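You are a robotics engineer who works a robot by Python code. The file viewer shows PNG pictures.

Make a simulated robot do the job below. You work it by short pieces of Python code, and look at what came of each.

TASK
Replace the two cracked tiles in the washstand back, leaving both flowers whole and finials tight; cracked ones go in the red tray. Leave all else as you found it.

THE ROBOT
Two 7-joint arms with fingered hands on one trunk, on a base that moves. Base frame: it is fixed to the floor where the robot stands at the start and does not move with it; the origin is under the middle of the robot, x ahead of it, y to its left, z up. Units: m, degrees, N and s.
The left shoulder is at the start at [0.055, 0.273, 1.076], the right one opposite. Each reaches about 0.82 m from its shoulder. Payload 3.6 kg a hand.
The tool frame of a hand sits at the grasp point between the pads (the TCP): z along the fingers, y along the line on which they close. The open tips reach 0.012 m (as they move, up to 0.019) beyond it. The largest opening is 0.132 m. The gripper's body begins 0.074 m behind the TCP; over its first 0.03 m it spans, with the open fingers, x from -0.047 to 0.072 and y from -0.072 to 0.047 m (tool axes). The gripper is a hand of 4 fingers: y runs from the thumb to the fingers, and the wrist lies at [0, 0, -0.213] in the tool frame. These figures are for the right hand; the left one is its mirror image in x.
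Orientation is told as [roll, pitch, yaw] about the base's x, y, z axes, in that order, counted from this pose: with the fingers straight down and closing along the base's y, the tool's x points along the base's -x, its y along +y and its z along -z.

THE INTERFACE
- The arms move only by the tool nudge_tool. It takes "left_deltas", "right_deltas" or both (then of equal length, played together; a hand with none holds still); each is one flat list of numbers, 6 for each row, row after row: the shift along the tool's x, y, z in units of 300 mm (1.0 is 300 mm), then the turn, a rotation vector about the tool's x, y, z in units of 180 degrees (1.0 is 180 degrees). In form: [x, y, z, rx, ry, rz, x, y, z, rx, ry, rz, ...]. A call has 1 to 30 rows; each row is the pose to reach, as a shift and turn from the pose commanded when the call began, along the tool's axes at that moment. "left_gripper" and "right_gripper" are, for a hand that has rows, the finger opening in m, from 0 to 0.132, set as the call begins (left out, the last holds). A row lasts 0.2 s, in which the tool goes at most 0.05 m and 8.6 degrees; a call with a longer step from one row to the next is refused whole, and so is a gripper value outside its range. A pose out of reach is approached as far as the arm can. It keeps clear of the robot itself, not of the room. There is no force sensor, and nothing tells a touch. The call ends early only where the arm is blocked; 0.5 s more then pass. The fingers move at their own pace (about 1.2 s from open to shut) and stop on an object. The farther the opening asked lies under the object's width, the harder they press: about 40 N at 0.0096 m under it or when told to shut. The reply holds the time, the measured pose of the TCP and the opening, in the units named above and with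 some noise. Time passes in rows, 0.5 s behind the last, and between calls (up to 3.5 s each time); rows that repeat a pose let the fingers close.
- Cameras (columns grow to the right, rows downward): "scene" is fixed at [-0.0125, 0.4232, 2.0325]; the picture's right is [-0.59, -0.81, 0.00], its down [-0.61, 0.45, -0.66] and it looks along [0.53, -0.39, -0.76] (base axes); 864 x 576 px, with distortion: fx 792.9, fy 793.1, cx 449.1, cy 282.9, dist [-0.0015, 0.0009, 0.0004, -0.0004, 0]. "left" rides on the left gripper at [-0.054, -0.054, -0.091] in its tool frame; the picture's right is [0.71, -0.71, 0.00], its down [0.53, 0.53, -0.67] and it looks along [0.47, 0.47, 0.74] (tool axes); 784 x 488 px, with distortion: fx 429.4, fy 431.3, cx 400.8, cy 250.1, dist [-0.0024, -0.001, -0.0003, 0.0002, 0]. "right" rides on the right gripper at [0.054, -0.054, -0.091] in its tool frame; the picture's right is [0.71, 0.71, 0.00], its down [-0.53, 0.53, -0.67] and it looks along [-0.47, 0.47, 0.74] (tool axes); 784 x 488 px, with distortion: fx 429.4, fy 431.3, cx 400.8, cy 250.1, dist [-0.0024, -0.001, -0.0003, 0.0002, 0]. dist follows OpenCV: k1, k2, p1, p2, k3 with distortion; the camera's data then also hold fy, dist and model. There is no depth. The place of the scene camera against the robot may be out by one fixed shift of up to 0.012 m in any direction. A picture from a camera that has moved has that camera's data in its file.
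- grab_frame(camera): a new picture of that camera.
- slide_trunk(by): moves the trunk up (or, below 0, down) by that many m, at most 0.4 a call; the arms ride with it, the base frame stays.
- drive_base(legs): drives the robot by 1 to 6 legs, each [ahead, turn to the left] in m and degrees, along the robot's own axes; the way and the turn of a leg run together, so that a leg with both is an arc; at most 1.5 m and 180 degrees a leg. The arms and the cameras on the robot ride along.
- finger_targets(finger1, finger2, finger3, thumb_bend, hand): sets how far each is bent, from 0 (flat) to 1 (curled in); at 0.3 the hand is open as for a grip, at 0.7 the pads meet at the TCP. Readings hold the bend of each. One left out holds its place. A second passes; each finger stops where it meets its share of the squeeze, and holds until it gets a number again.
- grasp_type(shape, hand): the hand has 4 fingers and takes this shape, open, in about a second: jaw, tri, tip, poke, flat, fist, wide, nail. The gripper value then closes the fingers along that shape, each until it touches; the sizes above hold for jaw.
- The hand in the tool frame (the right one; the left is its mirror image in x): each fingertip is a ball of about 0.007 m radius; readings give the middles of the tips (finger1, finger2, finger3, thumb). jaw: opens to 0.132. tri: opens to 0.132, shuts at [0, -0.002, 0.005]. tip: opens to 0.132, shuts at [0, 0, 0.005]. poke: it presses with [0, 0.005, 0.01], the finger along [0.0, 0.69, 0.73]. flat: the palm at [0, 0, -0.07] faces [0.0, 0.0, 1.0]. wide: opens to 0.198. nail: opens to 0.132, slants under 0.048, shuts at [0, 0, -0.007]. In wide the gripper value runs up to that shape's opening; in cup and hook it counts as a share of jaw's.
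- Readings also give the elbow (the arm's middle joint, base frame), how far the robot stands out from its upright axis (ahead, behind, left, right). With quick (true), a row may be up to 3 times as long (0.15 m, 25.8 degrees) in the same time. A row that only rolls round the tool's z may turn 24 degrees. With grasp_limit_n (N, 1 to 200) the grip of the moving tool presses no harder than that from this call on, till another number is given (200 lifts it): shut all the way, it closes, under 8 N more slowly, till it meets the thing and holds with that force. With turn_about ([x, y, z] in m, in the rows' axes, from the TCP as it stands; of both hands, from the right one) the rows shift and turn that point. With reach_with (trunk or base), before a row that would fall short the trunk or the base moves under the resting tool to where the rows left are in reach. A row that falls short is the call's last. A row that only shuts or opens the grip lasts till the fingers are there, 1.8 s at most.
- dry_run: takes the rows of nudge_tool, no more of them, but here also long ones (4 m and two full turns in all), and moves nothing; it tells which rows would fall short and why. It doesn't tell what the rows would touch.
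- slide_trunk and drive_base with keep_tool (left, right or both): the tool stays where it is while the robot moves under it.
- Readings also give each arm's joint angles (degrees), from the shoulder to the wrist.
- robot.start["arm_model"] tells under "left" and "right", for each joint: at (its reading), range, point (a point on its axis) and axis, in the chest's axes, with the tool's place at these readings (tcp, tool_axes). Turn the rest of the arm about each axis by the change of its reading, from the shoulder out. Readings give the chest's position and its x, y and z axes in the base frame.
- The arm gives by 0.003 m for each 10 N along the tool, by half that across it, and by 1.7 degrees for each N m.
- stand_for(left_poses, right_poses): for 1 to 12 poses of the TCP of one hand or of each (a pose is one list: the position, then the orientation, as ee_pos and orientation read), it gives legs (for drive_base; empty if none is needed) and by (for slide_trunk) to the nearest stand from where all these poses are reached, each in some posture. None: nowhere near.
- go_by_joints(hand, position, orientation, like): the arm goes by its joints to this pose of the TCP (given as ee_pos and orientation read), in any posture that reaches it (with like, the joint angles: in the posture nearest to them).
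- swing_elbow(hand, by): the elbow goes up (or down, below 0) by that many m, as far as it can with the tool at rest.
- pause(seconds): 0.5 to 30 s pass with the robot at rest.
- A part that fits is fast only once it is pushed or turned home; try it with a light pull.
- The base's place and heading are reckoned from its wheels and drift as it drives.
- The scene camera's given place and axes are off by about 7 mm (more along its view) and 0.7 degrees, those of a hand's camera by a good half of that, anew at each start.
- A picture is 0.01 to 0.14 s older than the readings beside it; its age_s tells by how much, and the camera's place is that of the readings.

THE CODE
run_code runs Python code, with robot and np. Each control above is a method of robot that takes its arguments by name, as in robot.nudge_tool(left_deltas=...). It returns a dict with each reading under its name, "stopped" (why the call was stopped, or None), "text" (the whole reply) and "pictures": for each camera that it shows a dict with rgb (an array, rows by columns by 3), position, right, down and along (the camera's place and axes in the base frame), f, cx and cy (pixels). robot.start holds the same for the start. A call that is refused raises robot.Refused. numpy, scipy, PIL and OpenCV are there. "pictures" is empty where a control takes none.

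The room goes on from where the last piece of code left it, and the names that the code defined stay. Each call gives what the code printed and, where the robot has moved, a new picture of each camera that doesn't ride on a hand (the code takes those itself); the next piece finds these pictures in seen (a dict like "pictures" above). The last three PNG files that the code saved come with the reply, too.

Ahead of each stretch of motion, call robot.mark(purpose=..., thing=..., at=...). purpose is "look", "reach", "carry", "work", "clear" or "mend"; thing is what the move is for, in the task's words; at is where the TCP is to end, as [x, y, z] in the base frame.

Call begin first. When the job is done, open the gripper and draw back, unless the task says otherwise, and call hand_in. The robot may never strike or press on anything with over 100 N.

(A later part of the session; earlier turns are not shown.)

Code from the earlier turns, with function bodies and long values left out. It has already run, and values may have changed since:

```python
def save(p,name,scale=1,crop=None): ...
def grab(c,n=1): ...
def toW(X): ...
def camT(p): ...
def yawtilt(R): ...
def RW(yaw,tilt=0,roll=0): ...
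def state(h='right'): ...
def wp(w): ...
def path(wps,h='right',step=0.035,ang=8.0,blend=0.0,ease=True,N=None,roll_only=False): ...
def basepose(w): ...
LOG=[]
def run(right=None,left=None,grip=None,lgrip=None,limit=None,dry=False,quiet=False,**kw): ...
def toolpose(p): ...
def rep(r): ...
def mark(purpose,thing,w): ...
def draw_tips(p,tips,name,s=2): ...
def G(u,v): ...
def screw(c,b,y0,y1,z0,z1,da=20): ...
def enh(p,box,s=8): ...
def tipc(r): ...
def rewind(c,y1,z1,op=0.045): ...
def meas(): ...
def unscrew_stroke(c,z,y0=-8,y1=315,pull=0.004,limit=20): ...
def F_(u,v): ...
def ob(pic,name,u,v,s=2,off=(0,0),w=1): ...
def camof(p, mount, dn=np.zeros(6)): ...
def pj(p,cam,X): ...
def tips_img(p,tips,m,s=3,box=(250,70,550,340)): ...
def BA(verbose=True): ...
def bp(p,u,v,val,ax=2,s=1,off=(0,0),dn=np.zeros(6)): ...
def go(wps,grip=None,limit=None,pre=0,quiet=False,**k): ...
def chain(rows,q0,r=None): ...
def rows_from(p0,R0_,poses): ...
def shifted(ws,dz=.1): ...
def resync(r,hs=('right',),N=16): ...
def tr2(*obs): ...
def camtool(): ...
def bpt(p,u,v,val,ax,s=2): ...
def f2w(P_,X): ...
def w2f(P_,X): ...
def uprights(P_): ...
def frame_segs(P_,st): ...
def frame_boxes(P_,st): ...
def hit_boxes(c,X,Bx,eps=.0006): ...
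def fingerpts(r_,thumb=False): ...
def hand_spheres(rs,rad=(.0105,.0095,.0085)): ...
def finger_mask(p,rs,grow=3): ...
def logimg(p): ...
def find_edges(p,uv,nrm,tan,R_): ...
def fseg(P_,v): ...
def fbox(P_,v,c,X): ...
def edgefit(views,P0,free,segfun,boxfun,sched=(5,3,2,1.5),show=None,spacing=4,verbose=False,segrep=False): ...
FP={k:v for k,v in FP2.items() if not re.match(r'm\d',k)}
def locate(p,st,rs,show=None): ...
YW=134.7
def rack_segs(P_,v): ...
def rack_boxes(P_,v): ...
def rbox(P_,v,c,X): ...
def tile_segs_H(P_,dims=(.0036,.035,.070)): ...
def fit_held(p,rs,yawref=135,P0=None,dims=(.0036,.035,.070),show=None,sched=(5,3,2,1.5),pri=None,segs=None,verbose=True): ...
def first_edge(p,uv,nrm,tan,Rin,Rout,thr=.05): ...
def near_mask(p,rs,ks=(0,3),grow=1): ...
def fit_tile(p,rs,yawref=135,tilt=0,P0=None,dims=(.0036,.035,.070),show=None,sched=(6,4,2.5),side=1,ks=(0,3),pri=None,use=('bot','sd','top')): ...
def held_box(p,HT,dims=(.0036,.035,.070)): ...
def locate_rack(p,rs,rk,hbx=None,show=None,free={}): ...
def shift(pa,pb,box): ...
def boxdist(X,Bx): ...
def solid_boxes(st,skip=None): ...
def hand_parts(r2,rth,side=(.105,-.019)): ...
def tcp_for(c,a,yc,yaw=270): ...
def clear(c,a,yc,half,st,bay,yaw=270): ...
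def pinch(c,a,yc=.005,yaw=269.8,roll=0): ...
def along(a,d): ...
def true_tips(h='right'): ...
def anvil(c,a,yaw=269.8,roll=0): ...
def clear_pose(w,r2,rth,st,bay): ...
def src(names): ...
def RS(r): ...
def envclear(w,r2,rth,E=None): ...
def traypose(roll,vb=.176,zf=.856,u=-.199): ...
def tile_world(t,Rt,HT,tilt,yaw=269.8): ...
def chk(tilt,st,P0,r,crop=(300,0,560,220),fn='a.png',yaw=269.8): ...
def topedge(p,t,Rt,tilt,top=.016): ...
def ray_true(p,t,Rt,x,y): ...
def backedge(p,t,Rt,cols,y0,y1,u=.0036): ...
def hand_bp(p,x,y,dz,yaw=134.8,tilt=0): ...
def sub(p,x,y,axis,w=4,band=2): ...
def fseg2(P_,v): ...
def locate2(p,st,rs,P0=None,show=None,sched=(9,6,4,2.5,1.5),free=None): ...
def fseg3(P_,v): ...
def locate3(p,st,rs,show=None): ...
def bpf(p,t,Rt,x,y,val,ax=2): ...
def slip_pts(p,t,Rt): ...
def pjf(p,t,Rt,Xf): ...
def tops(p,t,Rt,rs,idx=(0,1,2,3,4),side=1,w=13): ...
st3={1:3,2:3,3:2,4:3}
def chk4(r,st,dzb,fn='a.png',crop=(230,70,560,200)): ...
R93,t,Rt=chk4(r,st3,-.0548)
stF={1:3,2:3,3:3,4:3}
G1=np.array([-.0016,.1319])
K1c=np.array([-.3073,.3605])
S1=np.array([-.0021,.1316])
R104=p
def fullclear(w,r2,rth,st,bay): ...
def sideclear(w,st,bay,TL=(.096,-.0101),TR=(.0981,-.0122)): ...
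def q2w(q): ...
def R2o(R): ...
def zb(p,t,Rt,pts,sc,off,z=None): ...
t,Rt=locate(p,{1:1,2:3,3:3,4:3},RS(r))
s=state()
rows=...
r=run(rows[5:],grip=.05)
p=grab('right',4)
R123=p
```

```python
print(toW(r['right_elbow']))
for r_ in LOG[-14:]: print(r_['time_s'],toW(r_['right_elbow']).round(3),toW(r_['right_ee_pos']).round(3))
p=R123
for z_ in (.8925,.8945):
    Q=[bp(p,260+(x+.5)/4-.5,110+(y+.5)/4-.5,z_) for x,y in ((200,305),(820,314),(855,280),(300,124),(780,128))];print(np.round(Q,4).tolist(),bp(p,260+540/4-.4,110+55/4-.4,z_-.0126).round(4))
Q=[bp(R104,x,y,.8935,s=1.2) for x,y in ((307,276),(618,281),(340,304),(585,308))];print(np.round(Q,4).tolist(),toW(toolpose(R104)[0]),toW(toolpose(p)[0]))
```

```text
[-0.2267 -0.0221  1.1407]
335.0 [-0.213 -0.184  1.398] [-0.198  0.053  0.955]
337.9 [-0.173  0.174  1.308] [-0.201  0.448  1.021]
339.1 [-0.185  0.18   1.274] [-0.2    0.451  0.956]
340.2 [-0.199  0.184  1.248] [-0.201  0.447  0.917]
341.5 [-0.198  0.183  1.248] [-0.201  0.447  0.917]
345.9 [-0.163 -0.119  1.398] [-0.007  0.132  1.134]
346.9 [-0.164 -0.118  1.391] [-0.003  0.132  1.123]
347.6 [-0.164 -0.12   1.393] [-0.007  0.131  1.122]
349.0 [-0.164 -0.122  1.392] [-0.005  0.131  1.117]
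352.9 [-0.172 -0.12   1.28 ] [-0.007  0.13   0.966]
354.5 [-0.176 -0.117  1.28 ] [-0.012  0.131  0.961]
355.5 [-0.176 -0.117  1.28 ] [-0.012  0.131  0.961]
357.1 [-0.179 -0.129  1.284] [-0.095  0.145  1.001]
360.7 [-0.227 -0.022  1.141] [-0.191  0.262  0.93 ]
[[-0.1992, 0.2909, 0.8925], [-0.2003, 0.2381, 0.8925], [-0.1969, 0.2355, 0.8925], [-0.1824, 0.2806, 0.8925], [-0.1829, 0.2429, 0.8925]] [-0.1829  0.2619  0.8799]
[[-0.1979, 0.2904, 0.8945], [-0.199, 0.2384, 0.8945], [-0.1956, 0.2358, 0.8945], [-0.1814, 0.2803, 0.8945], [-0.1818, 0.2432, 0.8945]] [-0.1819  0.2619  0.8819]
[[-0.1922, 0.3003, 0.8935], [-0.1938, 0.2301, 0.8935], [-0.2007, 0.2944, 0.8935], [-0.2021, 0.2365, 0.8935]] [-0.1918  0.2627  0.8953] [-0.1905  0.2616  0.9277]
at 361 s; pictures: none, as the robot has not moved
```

```python
wS=wp((-.1915,.2657,.8958,133.5,0,0))
r=go([wS+[0,0,.01,0,0,0],wS],step=.014,quiet=True)
r=run([state()],grip=0,limit=20)
p=grab('right',3);R124=p;zS=toW(toolpose(p)[0])[2]
assert .02<r['right_opening']<.03
mark('carry','slip of bay 1',(*S1,.987))
r=go([wS+[0,0,.07,0,0,0],(-.14,.2,1.10,YW,0,0),(S1[0]-.015,S1[1]+.004,1.125,YW,0,0),(*S1,1.11,YW,0,0),(*S1,1.09,YW,0,0)],blend=[.04,.05,.012,.005],step=.028)
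print(toW(r['right_elbow']))
p=grab('right',4);save(p,'a.png',2.2,(0,0,784,300));R125=p
st1={1:1,2:3,3:3,4:3};t,Rt=locate3(p,st1,RS(r));_=tops(p,t,Rt,RS(r))
```

```text
t=363.4 cmd [ -0.1915   0.2657   0.8958 133.5     -0.       0.    ] 
   err mm [ 1.04 -1.34 -0.85] deg [-0.07 -0.12 -0.06] open 0.025 q [36.3, 25.8, -63.7, 99.4, -136.5, 90.3, 41.6]
   tips [[0.0181, 0.0, 0.0052], [0.0001, 0.018, 0.0043], [-0.0178, -0.0004, 0.0048], [-0.0004, -0.0172, 0.0053]] [0.63, 0.64, 0.64, 0.62]
t=367.2 cmd [ -0.0021   0.1316   1.09   134.7     -0.       0.    ] 
   err mm [-0.55 -0.32 -1.24] deg [-0.23  0.02  0.01] open 0.0249 q [58.5, 53.8, -54.4, 92.4, -102.9, 92.7, 16.6]
   tips [[0.0181, 0.0, 0.0052], [0.0001, 0.018, 0.0043], [-0.017, -0.0002, 0.0046], [-0.0003, -0.0165, 0.004]] [0.64, 0.64, 0.64, 0.62]
[-0.1658 -0.1109  1.2974]
tcp frame [-0.0003  0.1245  1.0888] yaw 134.39 tilt 0.17 roll -0.06 true-cmd [-0.6 -0.9 -1.2]
tops (du mm, n, dv of edges): {3: (-1.5, 3, {'a': 0.1}), 4: (0.1, 5, {})}
at 367 s; pictures: scene, a.png
```

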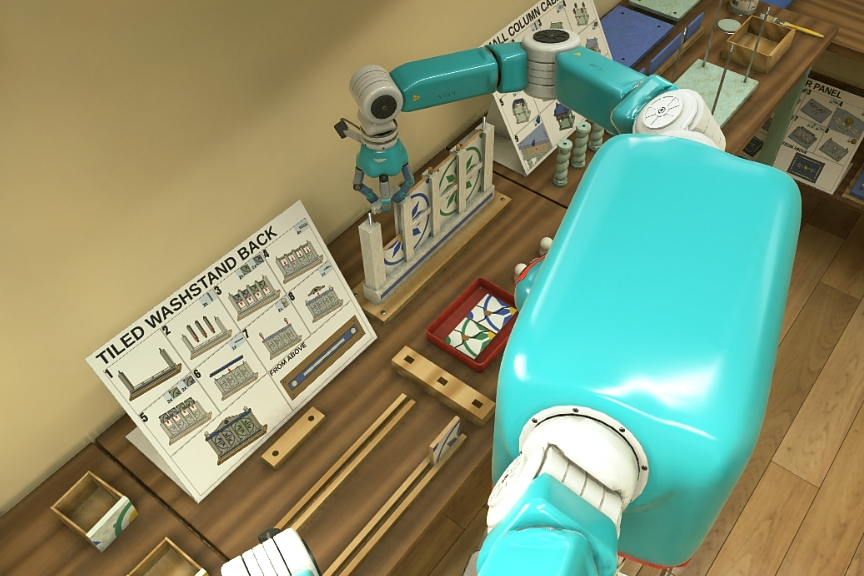

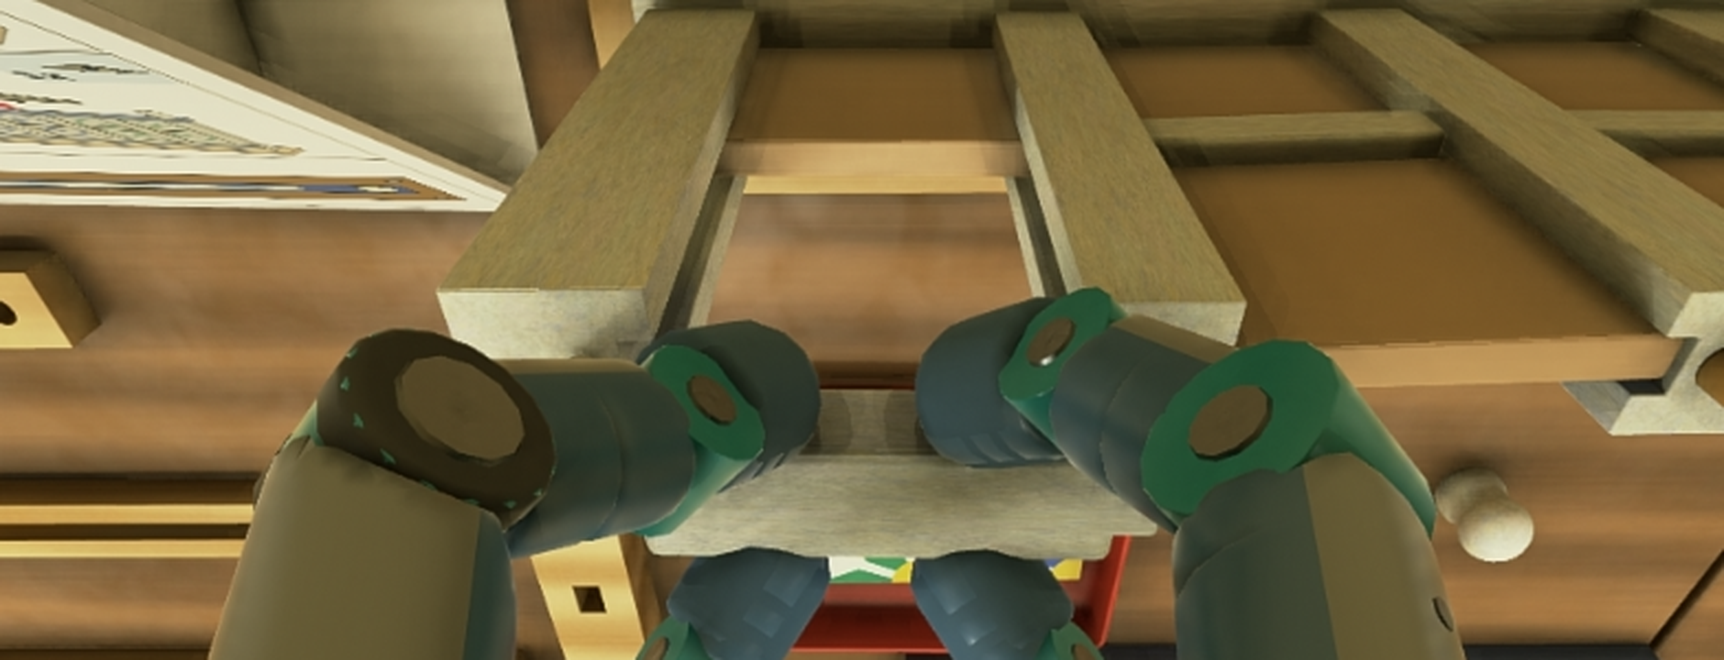

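```python
p=R125;save(p,'a.png',5,(260,130,560,330))
print('grasp z',zS)
for dzt in (-.001,-.0025):
    ztop=t[2]+dzt
    print(dzt,{nm_:bpf(p,t,Rt,*q_,ztop)[:2].round(4).tolist() for nm_,q_ in dict(farL=sub(p,305,253,0,w=3),farM=sub(p,395,253,0,w=3),farR=sub(p,492,254,0,w=3),endL=sub(p,294,247,1,band=1),endR=sub(p,505,248,1,band=1),tongR=sub(p,525,239,1,band=1,w=2),tongfar=sub(p,517,243,0,w=3)).items()},bpf(p,t,Rt,*sub(p,395,177,0,w=2),ztop-.0126).round(4))
print(zb(p,t,Rt,[(438,290),(643,288),(1120,302),(1246,302)],2.2,(0,0)))
```

```text
grasp z 0.8949541297549825
-0.001 {'farL': [-0.0081, 0.1497], 'farM': [-0.0083, 0.1245], 'farR': [-0.0093, 0.0972], 'endL': [-0.0062, 0.1525], 'endR': [-0.0069, 0.094], 'tongR': [-0.0037, 0.0888], 'tongfar': [-0.0052, 0.0909]} [0.0083 0.1243 1.0752]
-0.0025 {'farL': [-0.0094, 0.1501], 'farM': [-0.0097, 0.1245], 'farR': [-0.0107, 0.0968], 'endL': [-0.0075, 0.153], 'endR': [-0.0082, 0.0935], 'tongR': [-0.0049, 0.0882], 'tongfar': [-0.0065, 0.0904]} [0.0074 0.1244 1.0737]
[[0.0127, 0.1837], [0.0128, 0.1555], [0.0104, 0.0898], [0.0103, 0.0724]]
at 367 s; pictures: a.png
```

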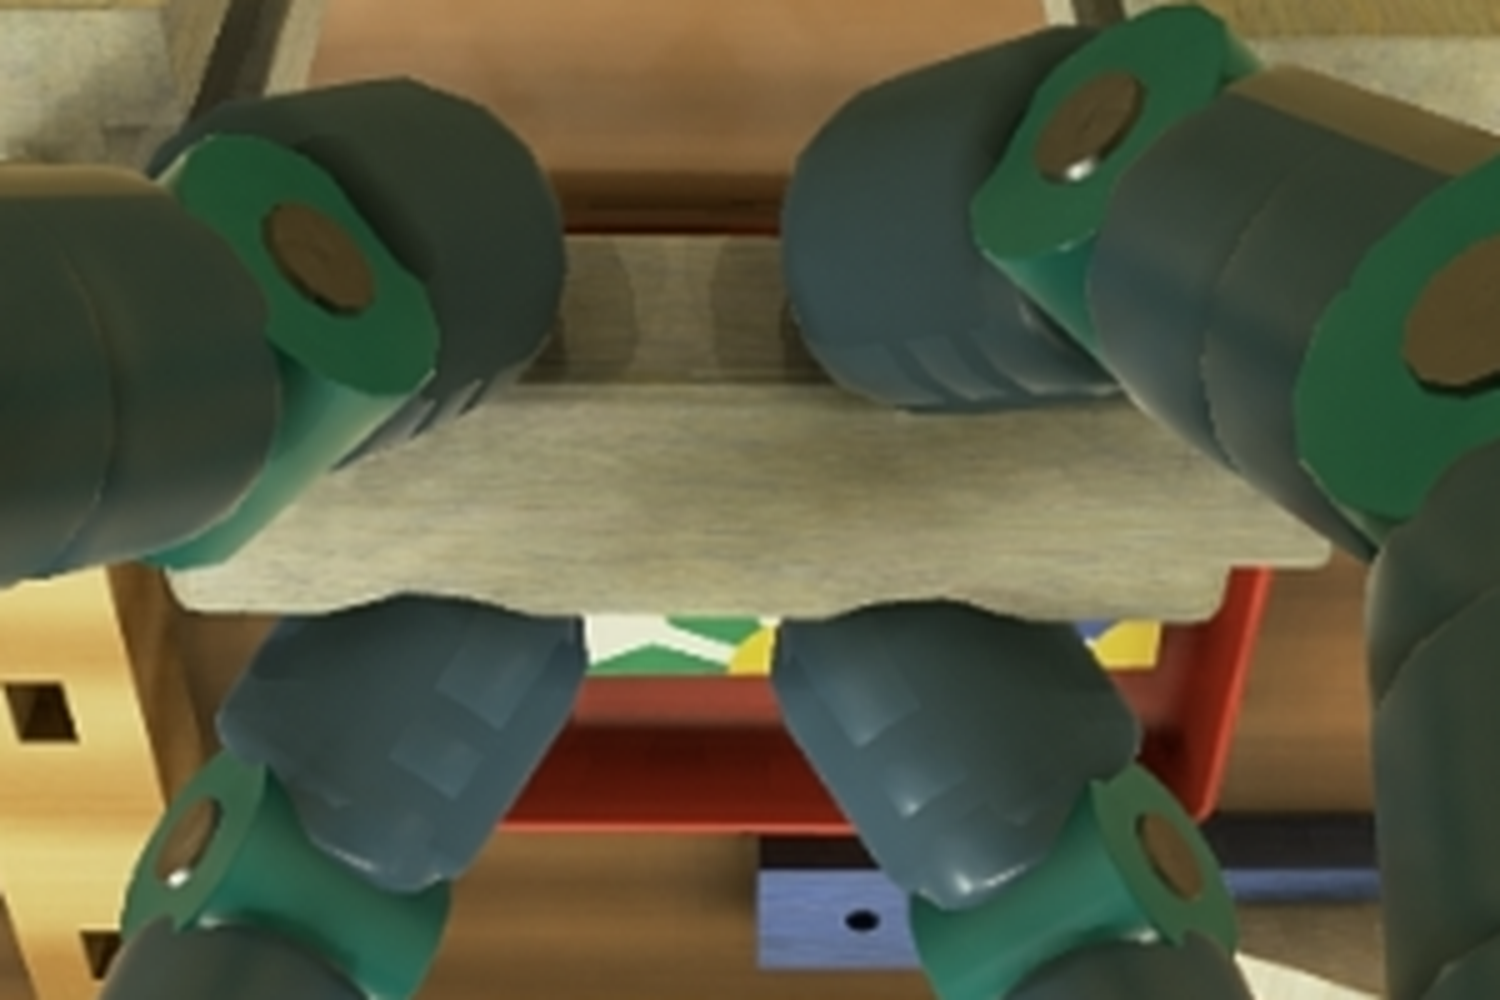

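```python
w=wp((-.0021,.1332,1.076,YW,0,0))
r=run(path([w],step=.007)+[w])
p=grab('right',4);t,Rt=locate3(p,st1,RS(r));R126=p
```

```text
t=368.7 cmd [ -0.0021   0.1332   1.076  134.7     -0.       0.    ] 
   err mm [-0.57 -0.75 -1.36] deg [-0.16  0.04  0.  ] open 0.0253 q [57.6, 53.0, -55.2, 91.5, -104.0, 91.4, 16.4]
   tips [[0.0174, -0.0007, 0.0043], [0.0001, 0.018, 0.0043], [-0.017, -0.0002, 0.0046], [-0.0003, -0.0165, 0.004]] [0.64, 0.64, 0.64, 0.62]
tcp frame [0.0001 0.1262 1.074 ] yaw 134.41 tilt 0.11 roll -0.02 true-cmd [-0.1 -0.8 -2. ]
at 369 s; pictures: scene
```

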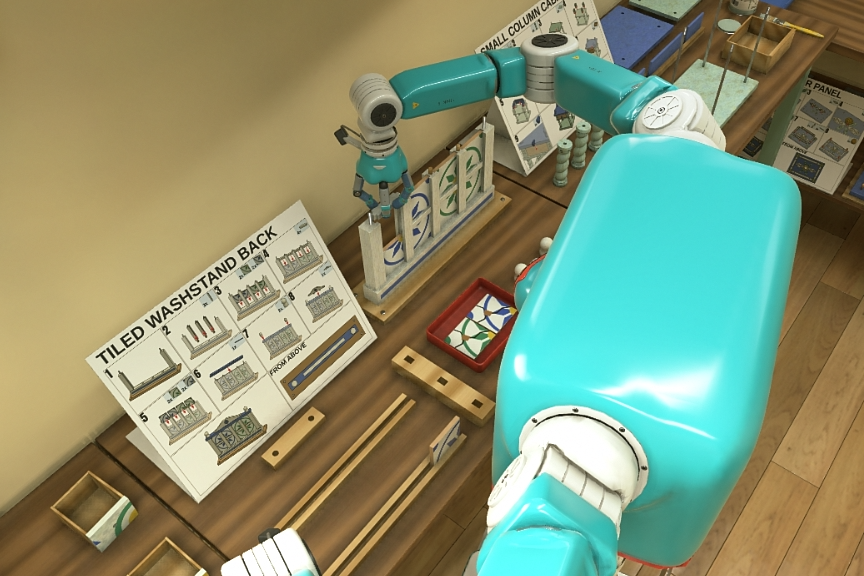

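```python
mark('work','slip of bay 1',(*S1,.9875))
r=run([wp((-.0023,.1331,z_,YW,0,0)) for z_ in (1.0748,1.0732,1.0715,1.0695)])
p=grab('right',4);t,Rt=locate3(p,st1,RS(r));R127=p;save(p,'a.png',5,(260,130,560,330))
```

```text
t=370.0 cmd [ -0.0023   0.1331   1.0695 134.7     -0.       0.    ] 
   err mm [ 0.73 -0.53 -2.35] deg [-0.33  0.03  0.01] open 0.0254 q [57.1, 52.7, -55.5, 91.2, -104.5, 90.7, 16.2]
   tips [[0.0174, -0.0007, 0.0043], [0.0001, 0.018, 0.0043], [-0.017, -0.0002, 0.0046], [-0.0003, -0.0165, 0.004]] [0.64, 0.64, 0.64, 0.62]
tcp frame [0.0001 0.1256 1.0671] yaw 134.37 tilt 0.07 roll 0.00 true-cmd [-0.  -1.3 -2.4]
at 370 s; pictures: scene, a.png
```

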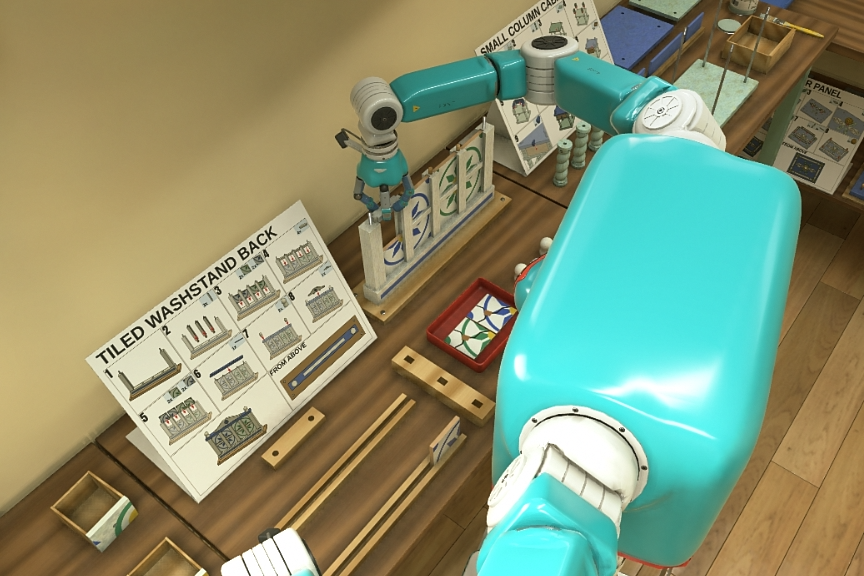

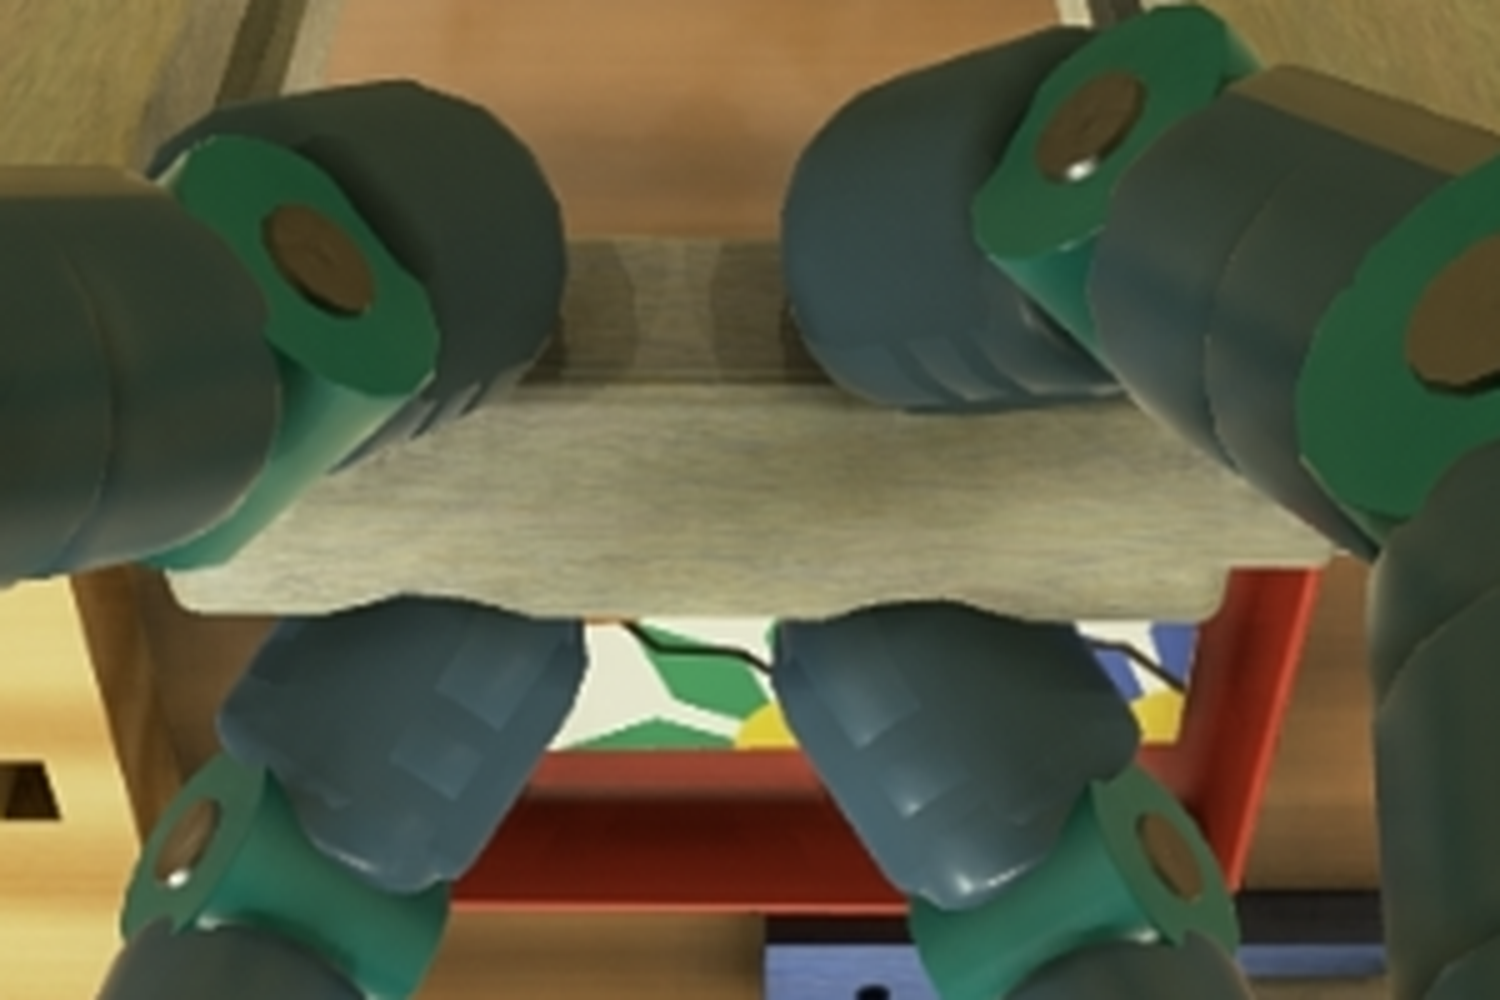

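```python
r=go([(-.0022,.1331,1.062,YW,0,0),(-.0010,.1330,1.05,136.6,0,0),(-.0012,.1329,1.03,136.4,0,0),(-.0014,.1328,1.008,136.0,0,0)],step=.008,quiet=True)
p=grab('right',3);t,Rt=locate3(p,st1,RS(r))
if t[2]-1.008<.0003:
  for z_ in (.998,.9882):
    r=run(path([(-.0015,.1328,z_,135.8,0,0)],step=.006),quiet=True)
    p=grab('right',3);t,Rt=locate3(p,st1,RS(r))
    if t[2]-z_>.0003: break
save(p,'a.png',1.5);R128=p
```

```text
tcp frame [0.0004 0.1249 1.0073] yaw 136.13 tilt -0.10 roll -0.01 true-cmd [-0.5 -1.7 -0.7]
tcp frame [0.0002 0.1252 0.9962] yaw 135.75 tilt -0.15 roll 0.15 true-cmd [-0.7 -1.4 -1.8]
tcp frame [0.0001 0.1254 0.9864] yaw 135.76 tilt -0.08 roll 0.19 true-cmd [-0.8 -1.1 -1.8]
at 375 s; pictures: scene, a.png
```

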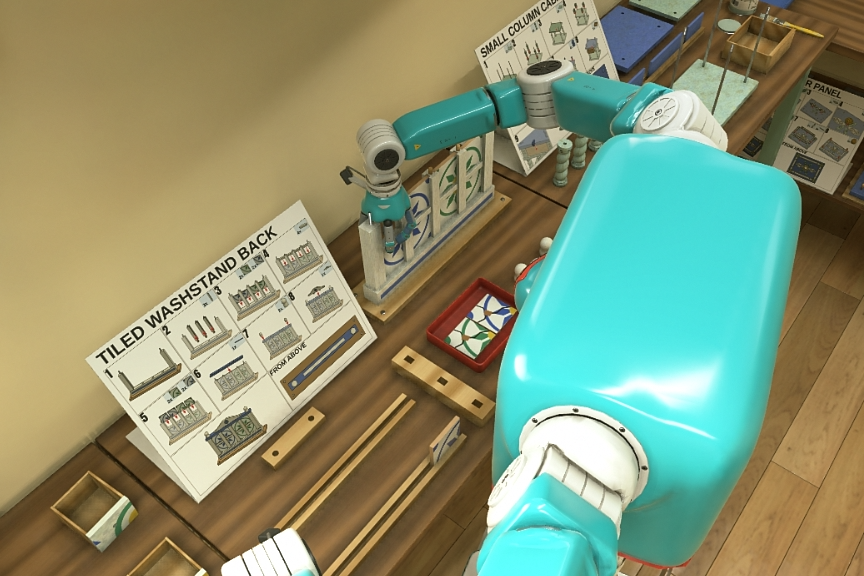

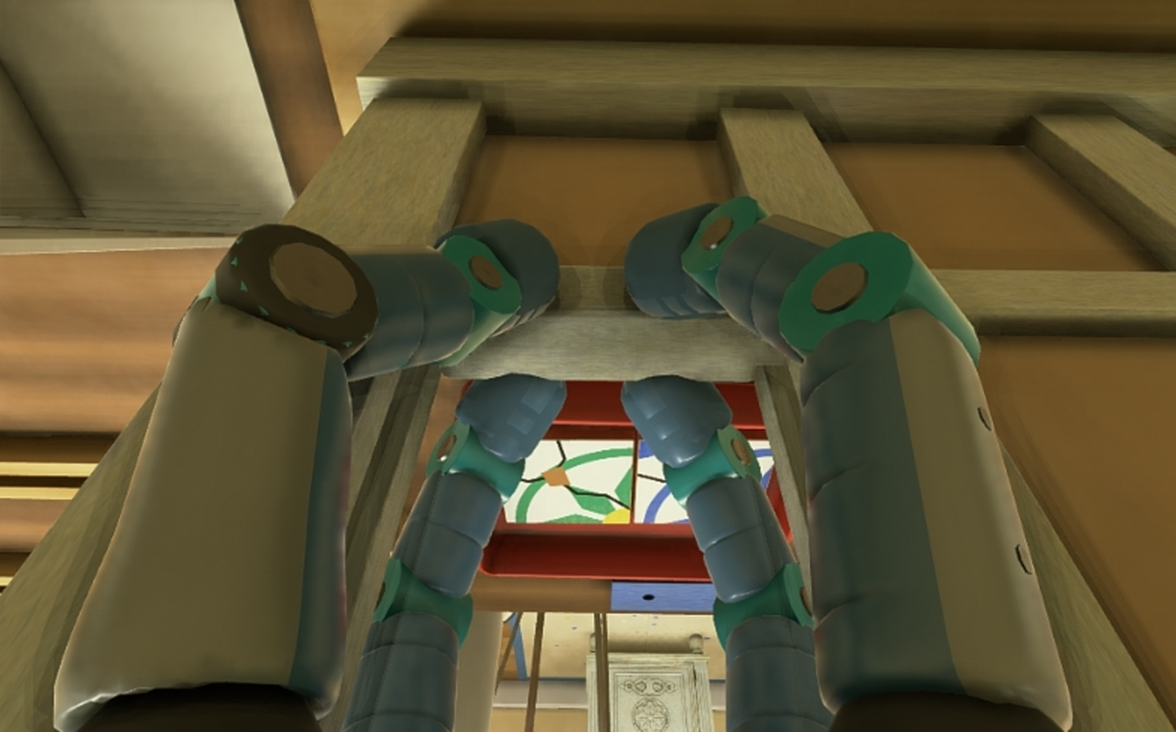

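```python
mark('clear','slip of bay 1',(*S1,1.11))
r=run([state()],grip=.042,quiet=True)
p=grab('right',3);save(p,'b.png',1.2);R129=p
r=go([(-.0018,.1325,1.02,135.3,0,0),(-.002,.1325,1.115,YW,0,0)],step=.02,quiet=True)
p=grab('right',4);R130=p;st1={1:2,2:3,3:3,4:3};t,Rt=locate3(p,st1,RS(r));_=tops(p,t,Rt,RS(r));save(p,'c.png',2.2,(0,0,784,260))
mark('reach','upper blue tile',(*K1c,.909))
r=go([(-.13,.19,1.11,YW,0,0),(-.3062,.345,1.02,YW,0,0),(-.3062,.359,.955,YW,0,0)],blend=[.08,.04],step=.035,grip=.036)
print(toW(r['right_elbow']))
p=grab('right',3);save(p,'a.png',1.5);R131=p
t,Rt,P_=locate_rack(p,RS(r),dict(g=1,b=0),free={'vg':.003,'dg':.002})
```

```text
tcp frame [0.0001 0.1249 1.115 ] yaw 134.70 tilt 0.10 roll 0.09 true-cmd [-0.3 -1.4  0. ]
tops (du mm, n, dv of edges): {2: (-0.2, 7, {'b': -0.2}), 3: (-0.1, 5, {'b': 1.6}), 4: (0.3, 5, {'a': 0.4})}
t=381.1 cmd [ -0.3062   0.359    0.955  134.7     -0.       0.    ] 
   err mm [ 1.23 -2.9  -1.58] deg [0.02 0.06 0.12] open 0.0364 q [55.0, 12.3, -82.4, 105.1, -126.1, 90.6, 71.8]
   tips [[0.0237, -0.0004, 0.005], [0.0002, 0.0238, 0.0045], [-0.0245, -0.0001, 0.005], [0.0001, -0.0246, 0.0052]] [0.59, 0.6, 0.59, 0.59]
[-0.1985  0.0861  1.1824]
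{'vg': '0.3576(0.2)', 'dg': '-0.0010(0.1)'}
  dn [ 0.09 -0.63  1.72] [0.   0.   0.02] 200 med|e| 0.42
true tcp [-0.3049  0.3555  0.9551] yaw 134.74 tilt 0.06 roll 0.12 true-cmd mm [ 1.32 -3.53  0.14]
at 381 s; pictures: scene, b.png, c.png, a.png
```

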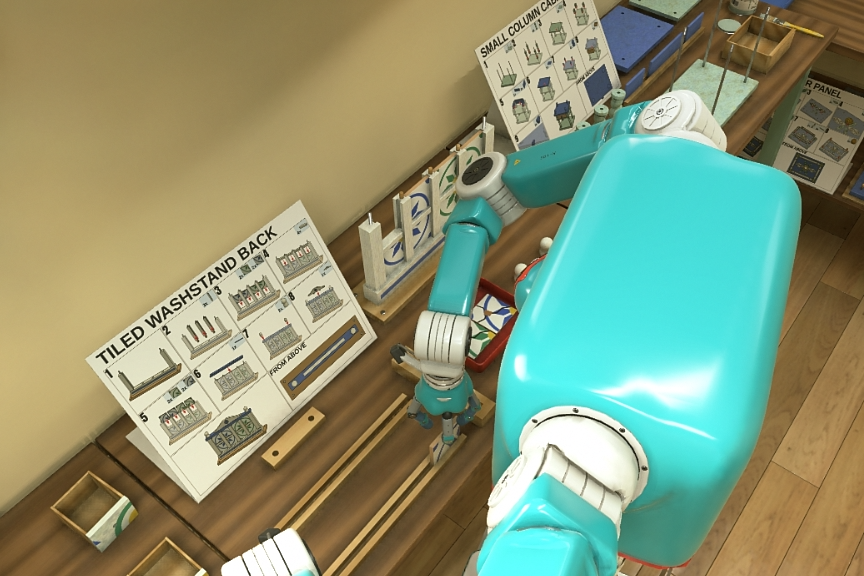

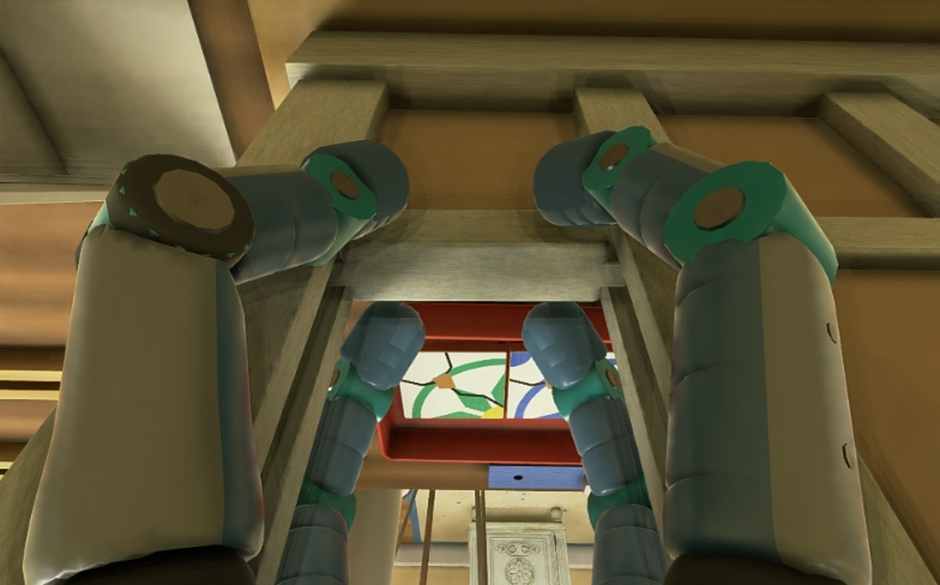

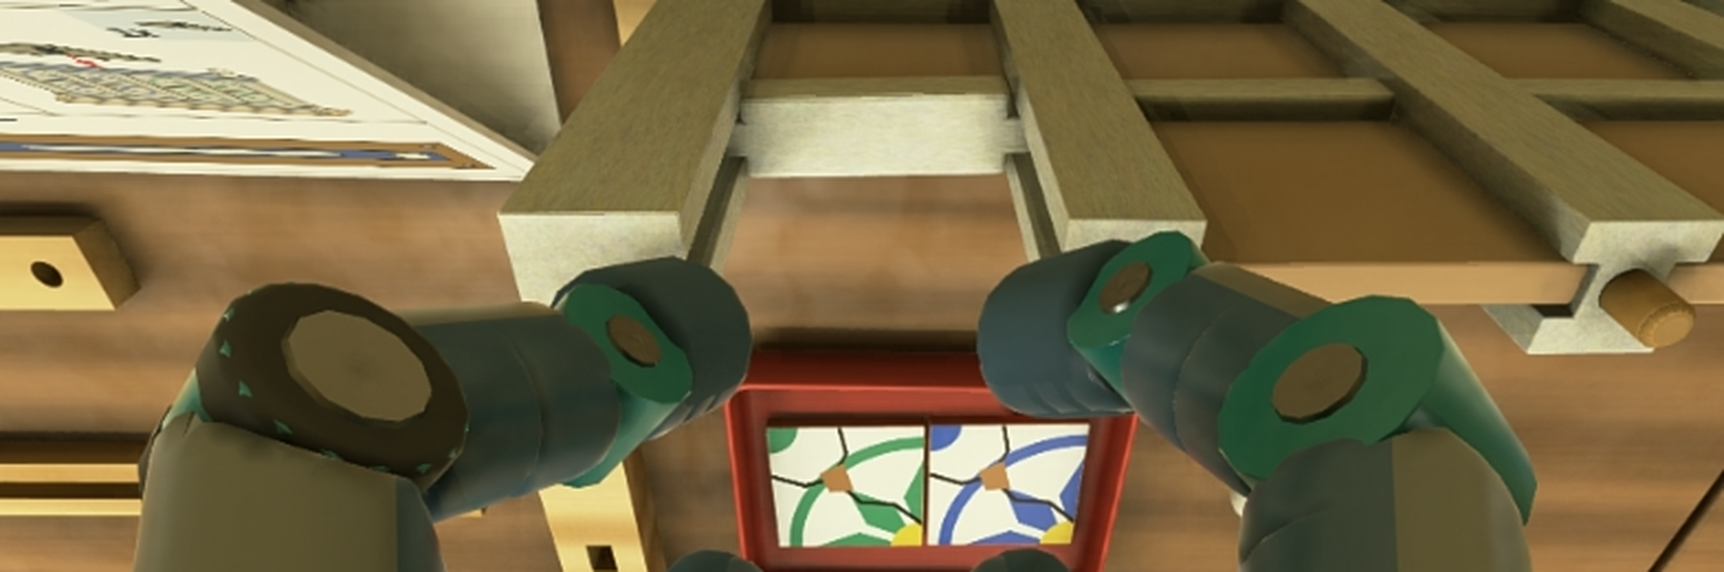

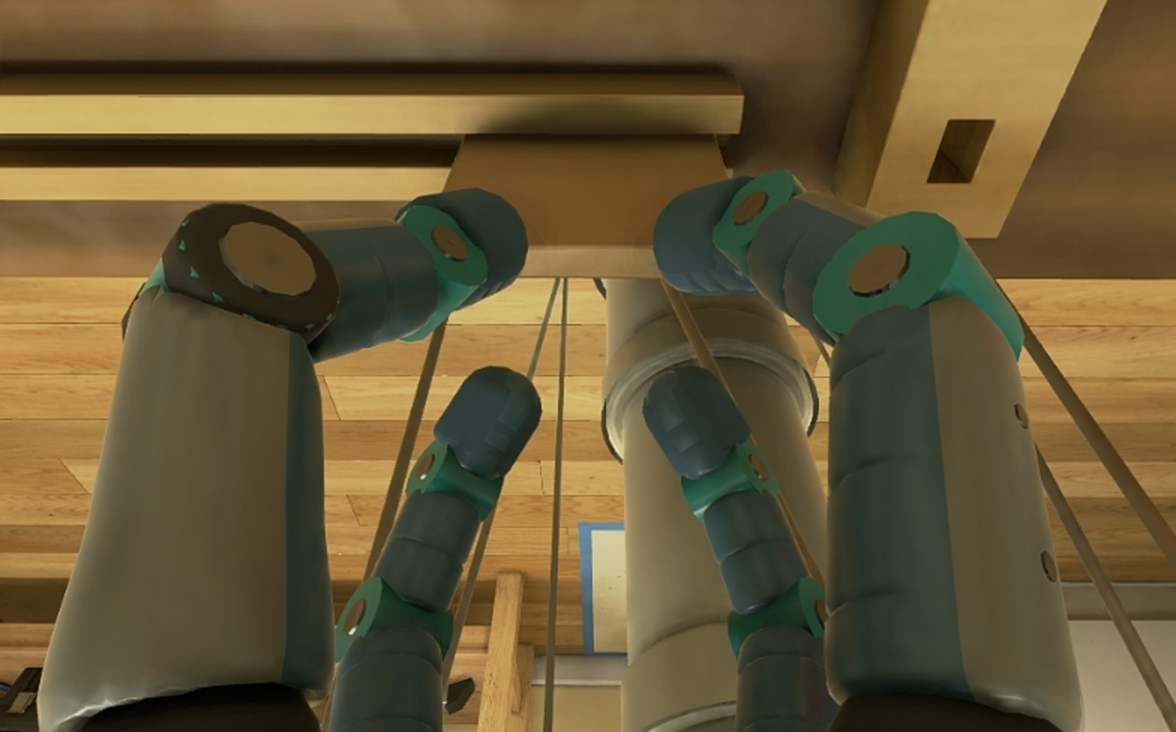

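```python
r=go([(-.3078,.3586,.925,YW,0,0),(-.3078,.3586,.9088,YW,0,0)],step=.018,quiet=True)
r=run([state()],grip=0,limit=15)
p=grab('right',3);t,Rt,P_=locate_rack(p,RS(r),dict(g=0,b=0),hbx=([-.312,.32,.86],[-.30,.398,.925]));dzb=.8527-t[2];print(dzb)
assert .008<r['right_opening']<.016
mark('carry','upper blue tile',(*G1,1.042))
s=state()
r=go([s+[0,0,.05,0,0,0],(-.2,.24,1.11,YW,0,0),(-.05,.14,1.165,YW,0,0),(G1[0]-.0004,G1[1],1.158,YW,0,0),(G1[0]-.0004,G1[1],1.128,YW,0,0)],blend=[.02,.08,.04,.008],step=.03)
R132,t,Rt=chk4(r,st1,-.0552)
```

```text
t=384.0 cmd [ -0.3078   0.3586   0.9088 134.7     -0.       0.    ] 
   err mm [ 0.39 -0.81 -1.11] deg [-0.    0.08 -0.01] open 0.0123 q [51.7, 10.9, -86.4, 98.9, -130.2, 85.1, 69.5]
   tips [[0.0111, -0.0003, 0.005], [0.0004, 0.0127, 0.0038], [-0.0119, 0.0004, 0.0036], [0.0004, -0.0096, 0.0041]] [0.68, 0.68, 0.68, 0.66]
{}
  dn [ 0.41 -1.82  0.45] [0.05 0.   0.13] 119 med|e| 0.36
true tcp [-0.307   0.356   0.9081] yaw 134.82 tilt 0.08 roll 0.04 true-cmd mm [ 0.8  -2.63 -0.66]
-0.05543747191413273
t=388.3 cmd [ -0.002    0.1319   1.128  134.7     -0.       0.    ] 
   err mm [-0.65  1.32 -1.75] deg [ 0.01  0.1  -0.1 ] open 0.0119 q [63.9, 56.4, -56.3, 93.9, -97.9, 94.3, 17.9]
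   tips [[0.0101, 0.0002, 0.0053], [0.0004, 0.0127, 0.0038], [-0.0106, -0.0002, 0.0042], [0.0004, -0.0096, 0.0041]] [0.68, 0.68, 0.68, 0.67]
tcp frame [-0.0015  0.1276  1.1267] yaw 134.73 tilt 0.10 roll -0.04 true-cmd [-1.8  2.  -1.3]
tops (du mm, n, dv of edges): {2: (0.2, 7, {'a': -1.9, 'b': 2.0}), 3: (0.0, 7, {'a': 1.6, 'b': 1.8}), 4: (0.0, 7, {'a': -0.3, 'b': 2.3})}
held: tu,tv,top mm [ 0.18  1.46 20.3 ] rot deg [ 0.02  1.4  -0.71] bottom [ -1.04   1.49 -54.69] {'bot1': (40, 0.05, 0.14), 'sd11': (12, -0.23, 0.33), 'sd1-1': (13, -0.38, 0.46)}
[[-0.0028  0.0941  1.0721]
 [-0.0021  0.1641  1.072 ]] centre [-0.0024  0.1291  1.072 ]
at 388 s; pictures: scene, a.png
```

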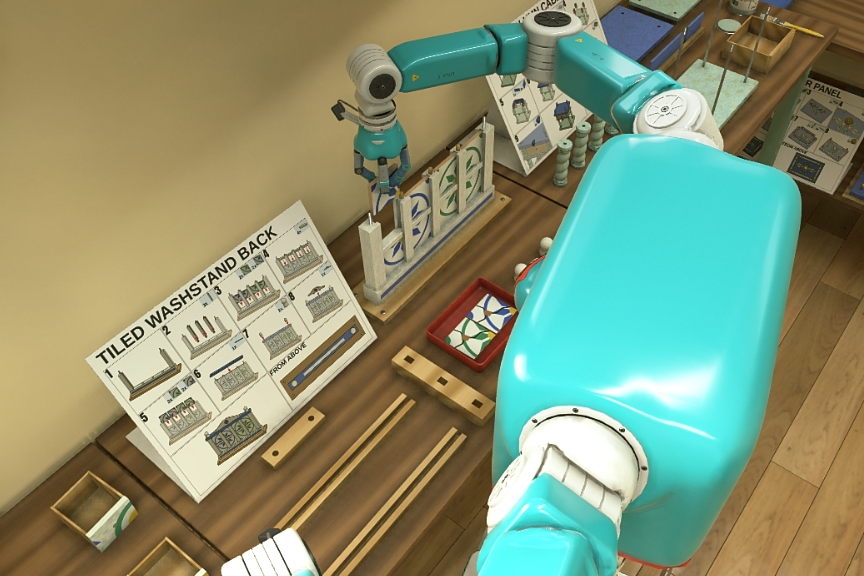

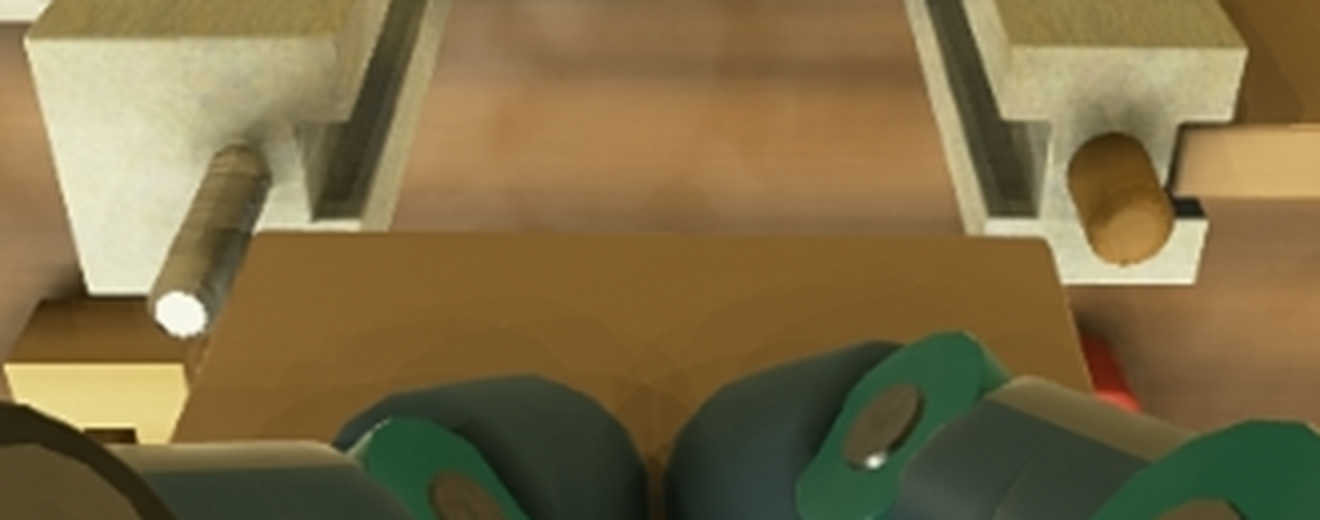

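```python
p=R132
print('webs',zb(p,t,Rt,[(296,124),(311,218),(1051,122),(1040,216)],4,(230,70)),'flanges',zb(p,t,Rt,[(334,38),(1011,45),(1247,48)],4,(230,70)))
print('tile',zb(p,t,Rt,[(255,232),(1047,238)],4,(230,70),t[2]-.0554))
t3,R3=locate3(R93,st3,RS(r));print('bay 3 then: webs',zb(R93,t3,R3,[(262,186),(1071,185)],4,(230,70)),'tile',zb(R93,t3,R3,[(274,225),(1063,229)],4,(230,70),t3[2]-.0548))
save(p,'a.png',8,(470,75,560,145))
```

```text
webs [[0.0047, 0.1627], [-0.0048, 0.1627], [0.0048, 0.0915], [-0.0046, 0.0912]] flanges [[0.0127, 0.158], [0.012, 0.0961], [0.0118, 0.0745]]
tile [[0.001, 0.1644], [0.0004, 0.0935]]
tcp frame [-0.001  -0.0415  1.1136] yaw 134.70 tilt 0.04 roll -0.21 true-cmd [  -1.7 -167.2  -14.4]
bay 3 then: webs [[0.0051, -0.0059], [0.0051, -0.0776]] tile [[0.0025, -0.0069], [0.002, -0.077]]
at 388 s; pictures: a.png
```

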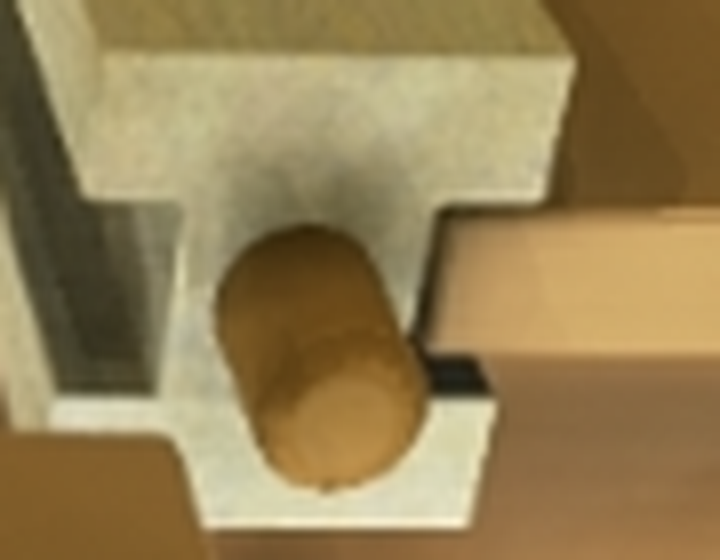

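```python
w=wp((-.0009,.1302,1.1155,YW+.5,0,0))
r=run(path([w],step=.007)+[w])
R133,t,Rt=chk4(r,st1,-.0545)
```

```text
t=389.8 cmd [ -0.0009   0.1302   1.1155 135.2     -0.       0.    ] 
   err mm [ 0.05 -0.47 -1.76] deg [ 0.07  0.12 -0.26] open 0.0119 q [62.8, 56.1, -56.9, 93.1, -98.9, 92.9, 16.6]
   tips [[0.0101, 0.0002, 0.0053], [0.0004, 0.0127, 0.0038], [-0.0106, -0.0002, 0.0042], [0.0004, -0.0096, 0.0041]] [0.68, 0.68, 0.68, 0.67]
tcp frame [0.001  0.1236 1.1139] yaw 135.22 tilt 0.21 roll -0.23 true-cmd [-0.5 -0.3 -1.6]
tops (du mm, n, dv of edges): {2: (0.1, 7, {'b': 0.6}), 3: (-0.0, 7, {'a': -0.0, 'b': 1.8}), 4: (0.0, 7, {'a': 0.4, 'b': -0.3})}
held: tu,tv,top mm [-0.77  1.52 20.67] rot deg [-0.01 -0.03 -0.72] bottom [ -0.74   1.51 -54.33] {'bot1': (40, 0.02, 0.08), 'sd11': (12, 0.04, 0.08), 'sd1-1': (12, 0.01, 0.13)}
[[0.0004 0.0899 1.0597]
 [0.0005 0.1599 1.0594]] centre [0.0004 0.1249 1.0596]
at 390 s; pictures: scene, a.png
```

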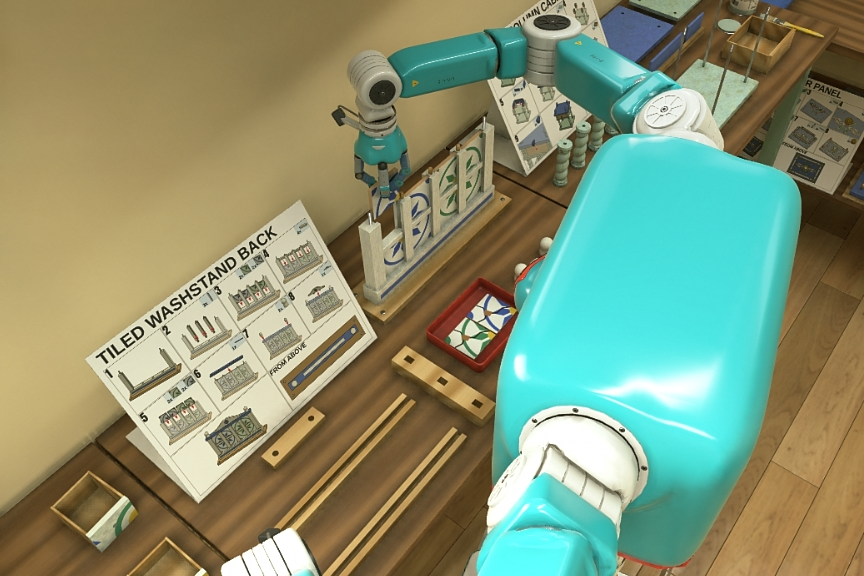

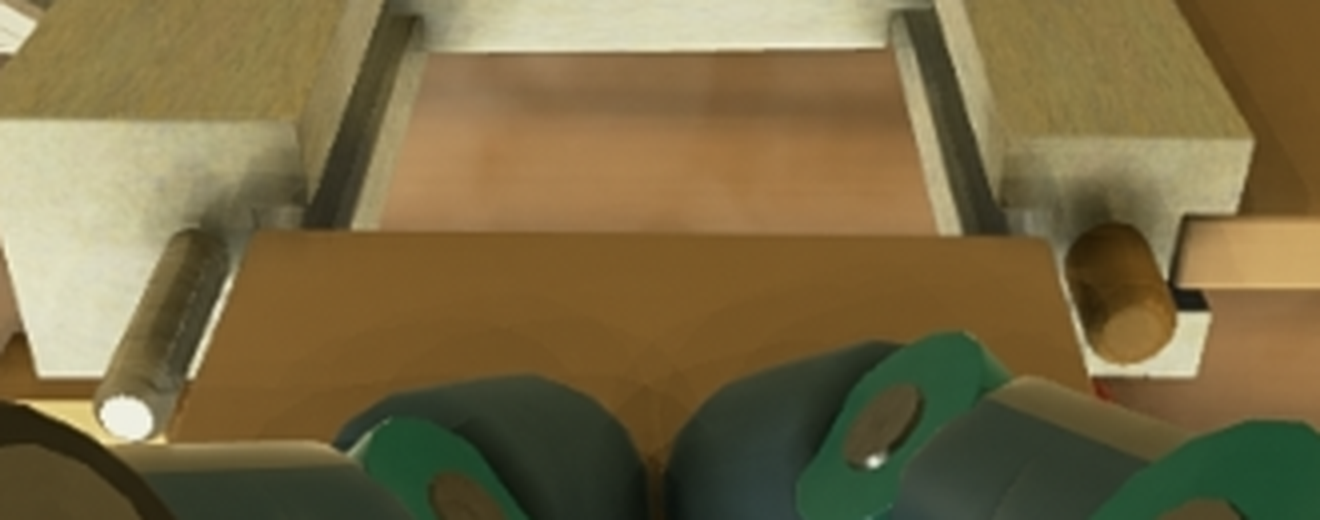

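```python
mark('work','upper blue tile',(-.0014,.1302,1.041))
r=run([wp((-.0014,.1302,z_,YW+.5,0,0)) for z_ in (1.1145,1.113,1.111,1.108)],quiet=True)
p=grab('right',3);t,Rt=locate3(p,st1,RS(r));save(p,'b.png',4,(230,70,560,200))
assert t[2]<1.1078
r=go([(-.0014,.1303,1.09,YW+.5,0,0),(-.0014,.1303,1.047,YW+.5,0,0),(-.0014,.1303,1.040,YW+.5,0,0)],step=.011)
p=grab('right',3);t,Rt=locate3(p,stF,RS(r));save(p,'a.png',1.5);R134=p
```

```text
tcp frame [-0.0003  0.1228  1.1079] yaw 135.17 tilt 0.18 roll -0.16 true-cmd [-1.3 -1.2 -0.1]
Traceback (most recent call last):
  File "code180", line 4, in <module>
    assert t[2]<1.1078
           ^^^^^^^^^^^
AssertionError
at 391 s; pictures: scene, b.png
```

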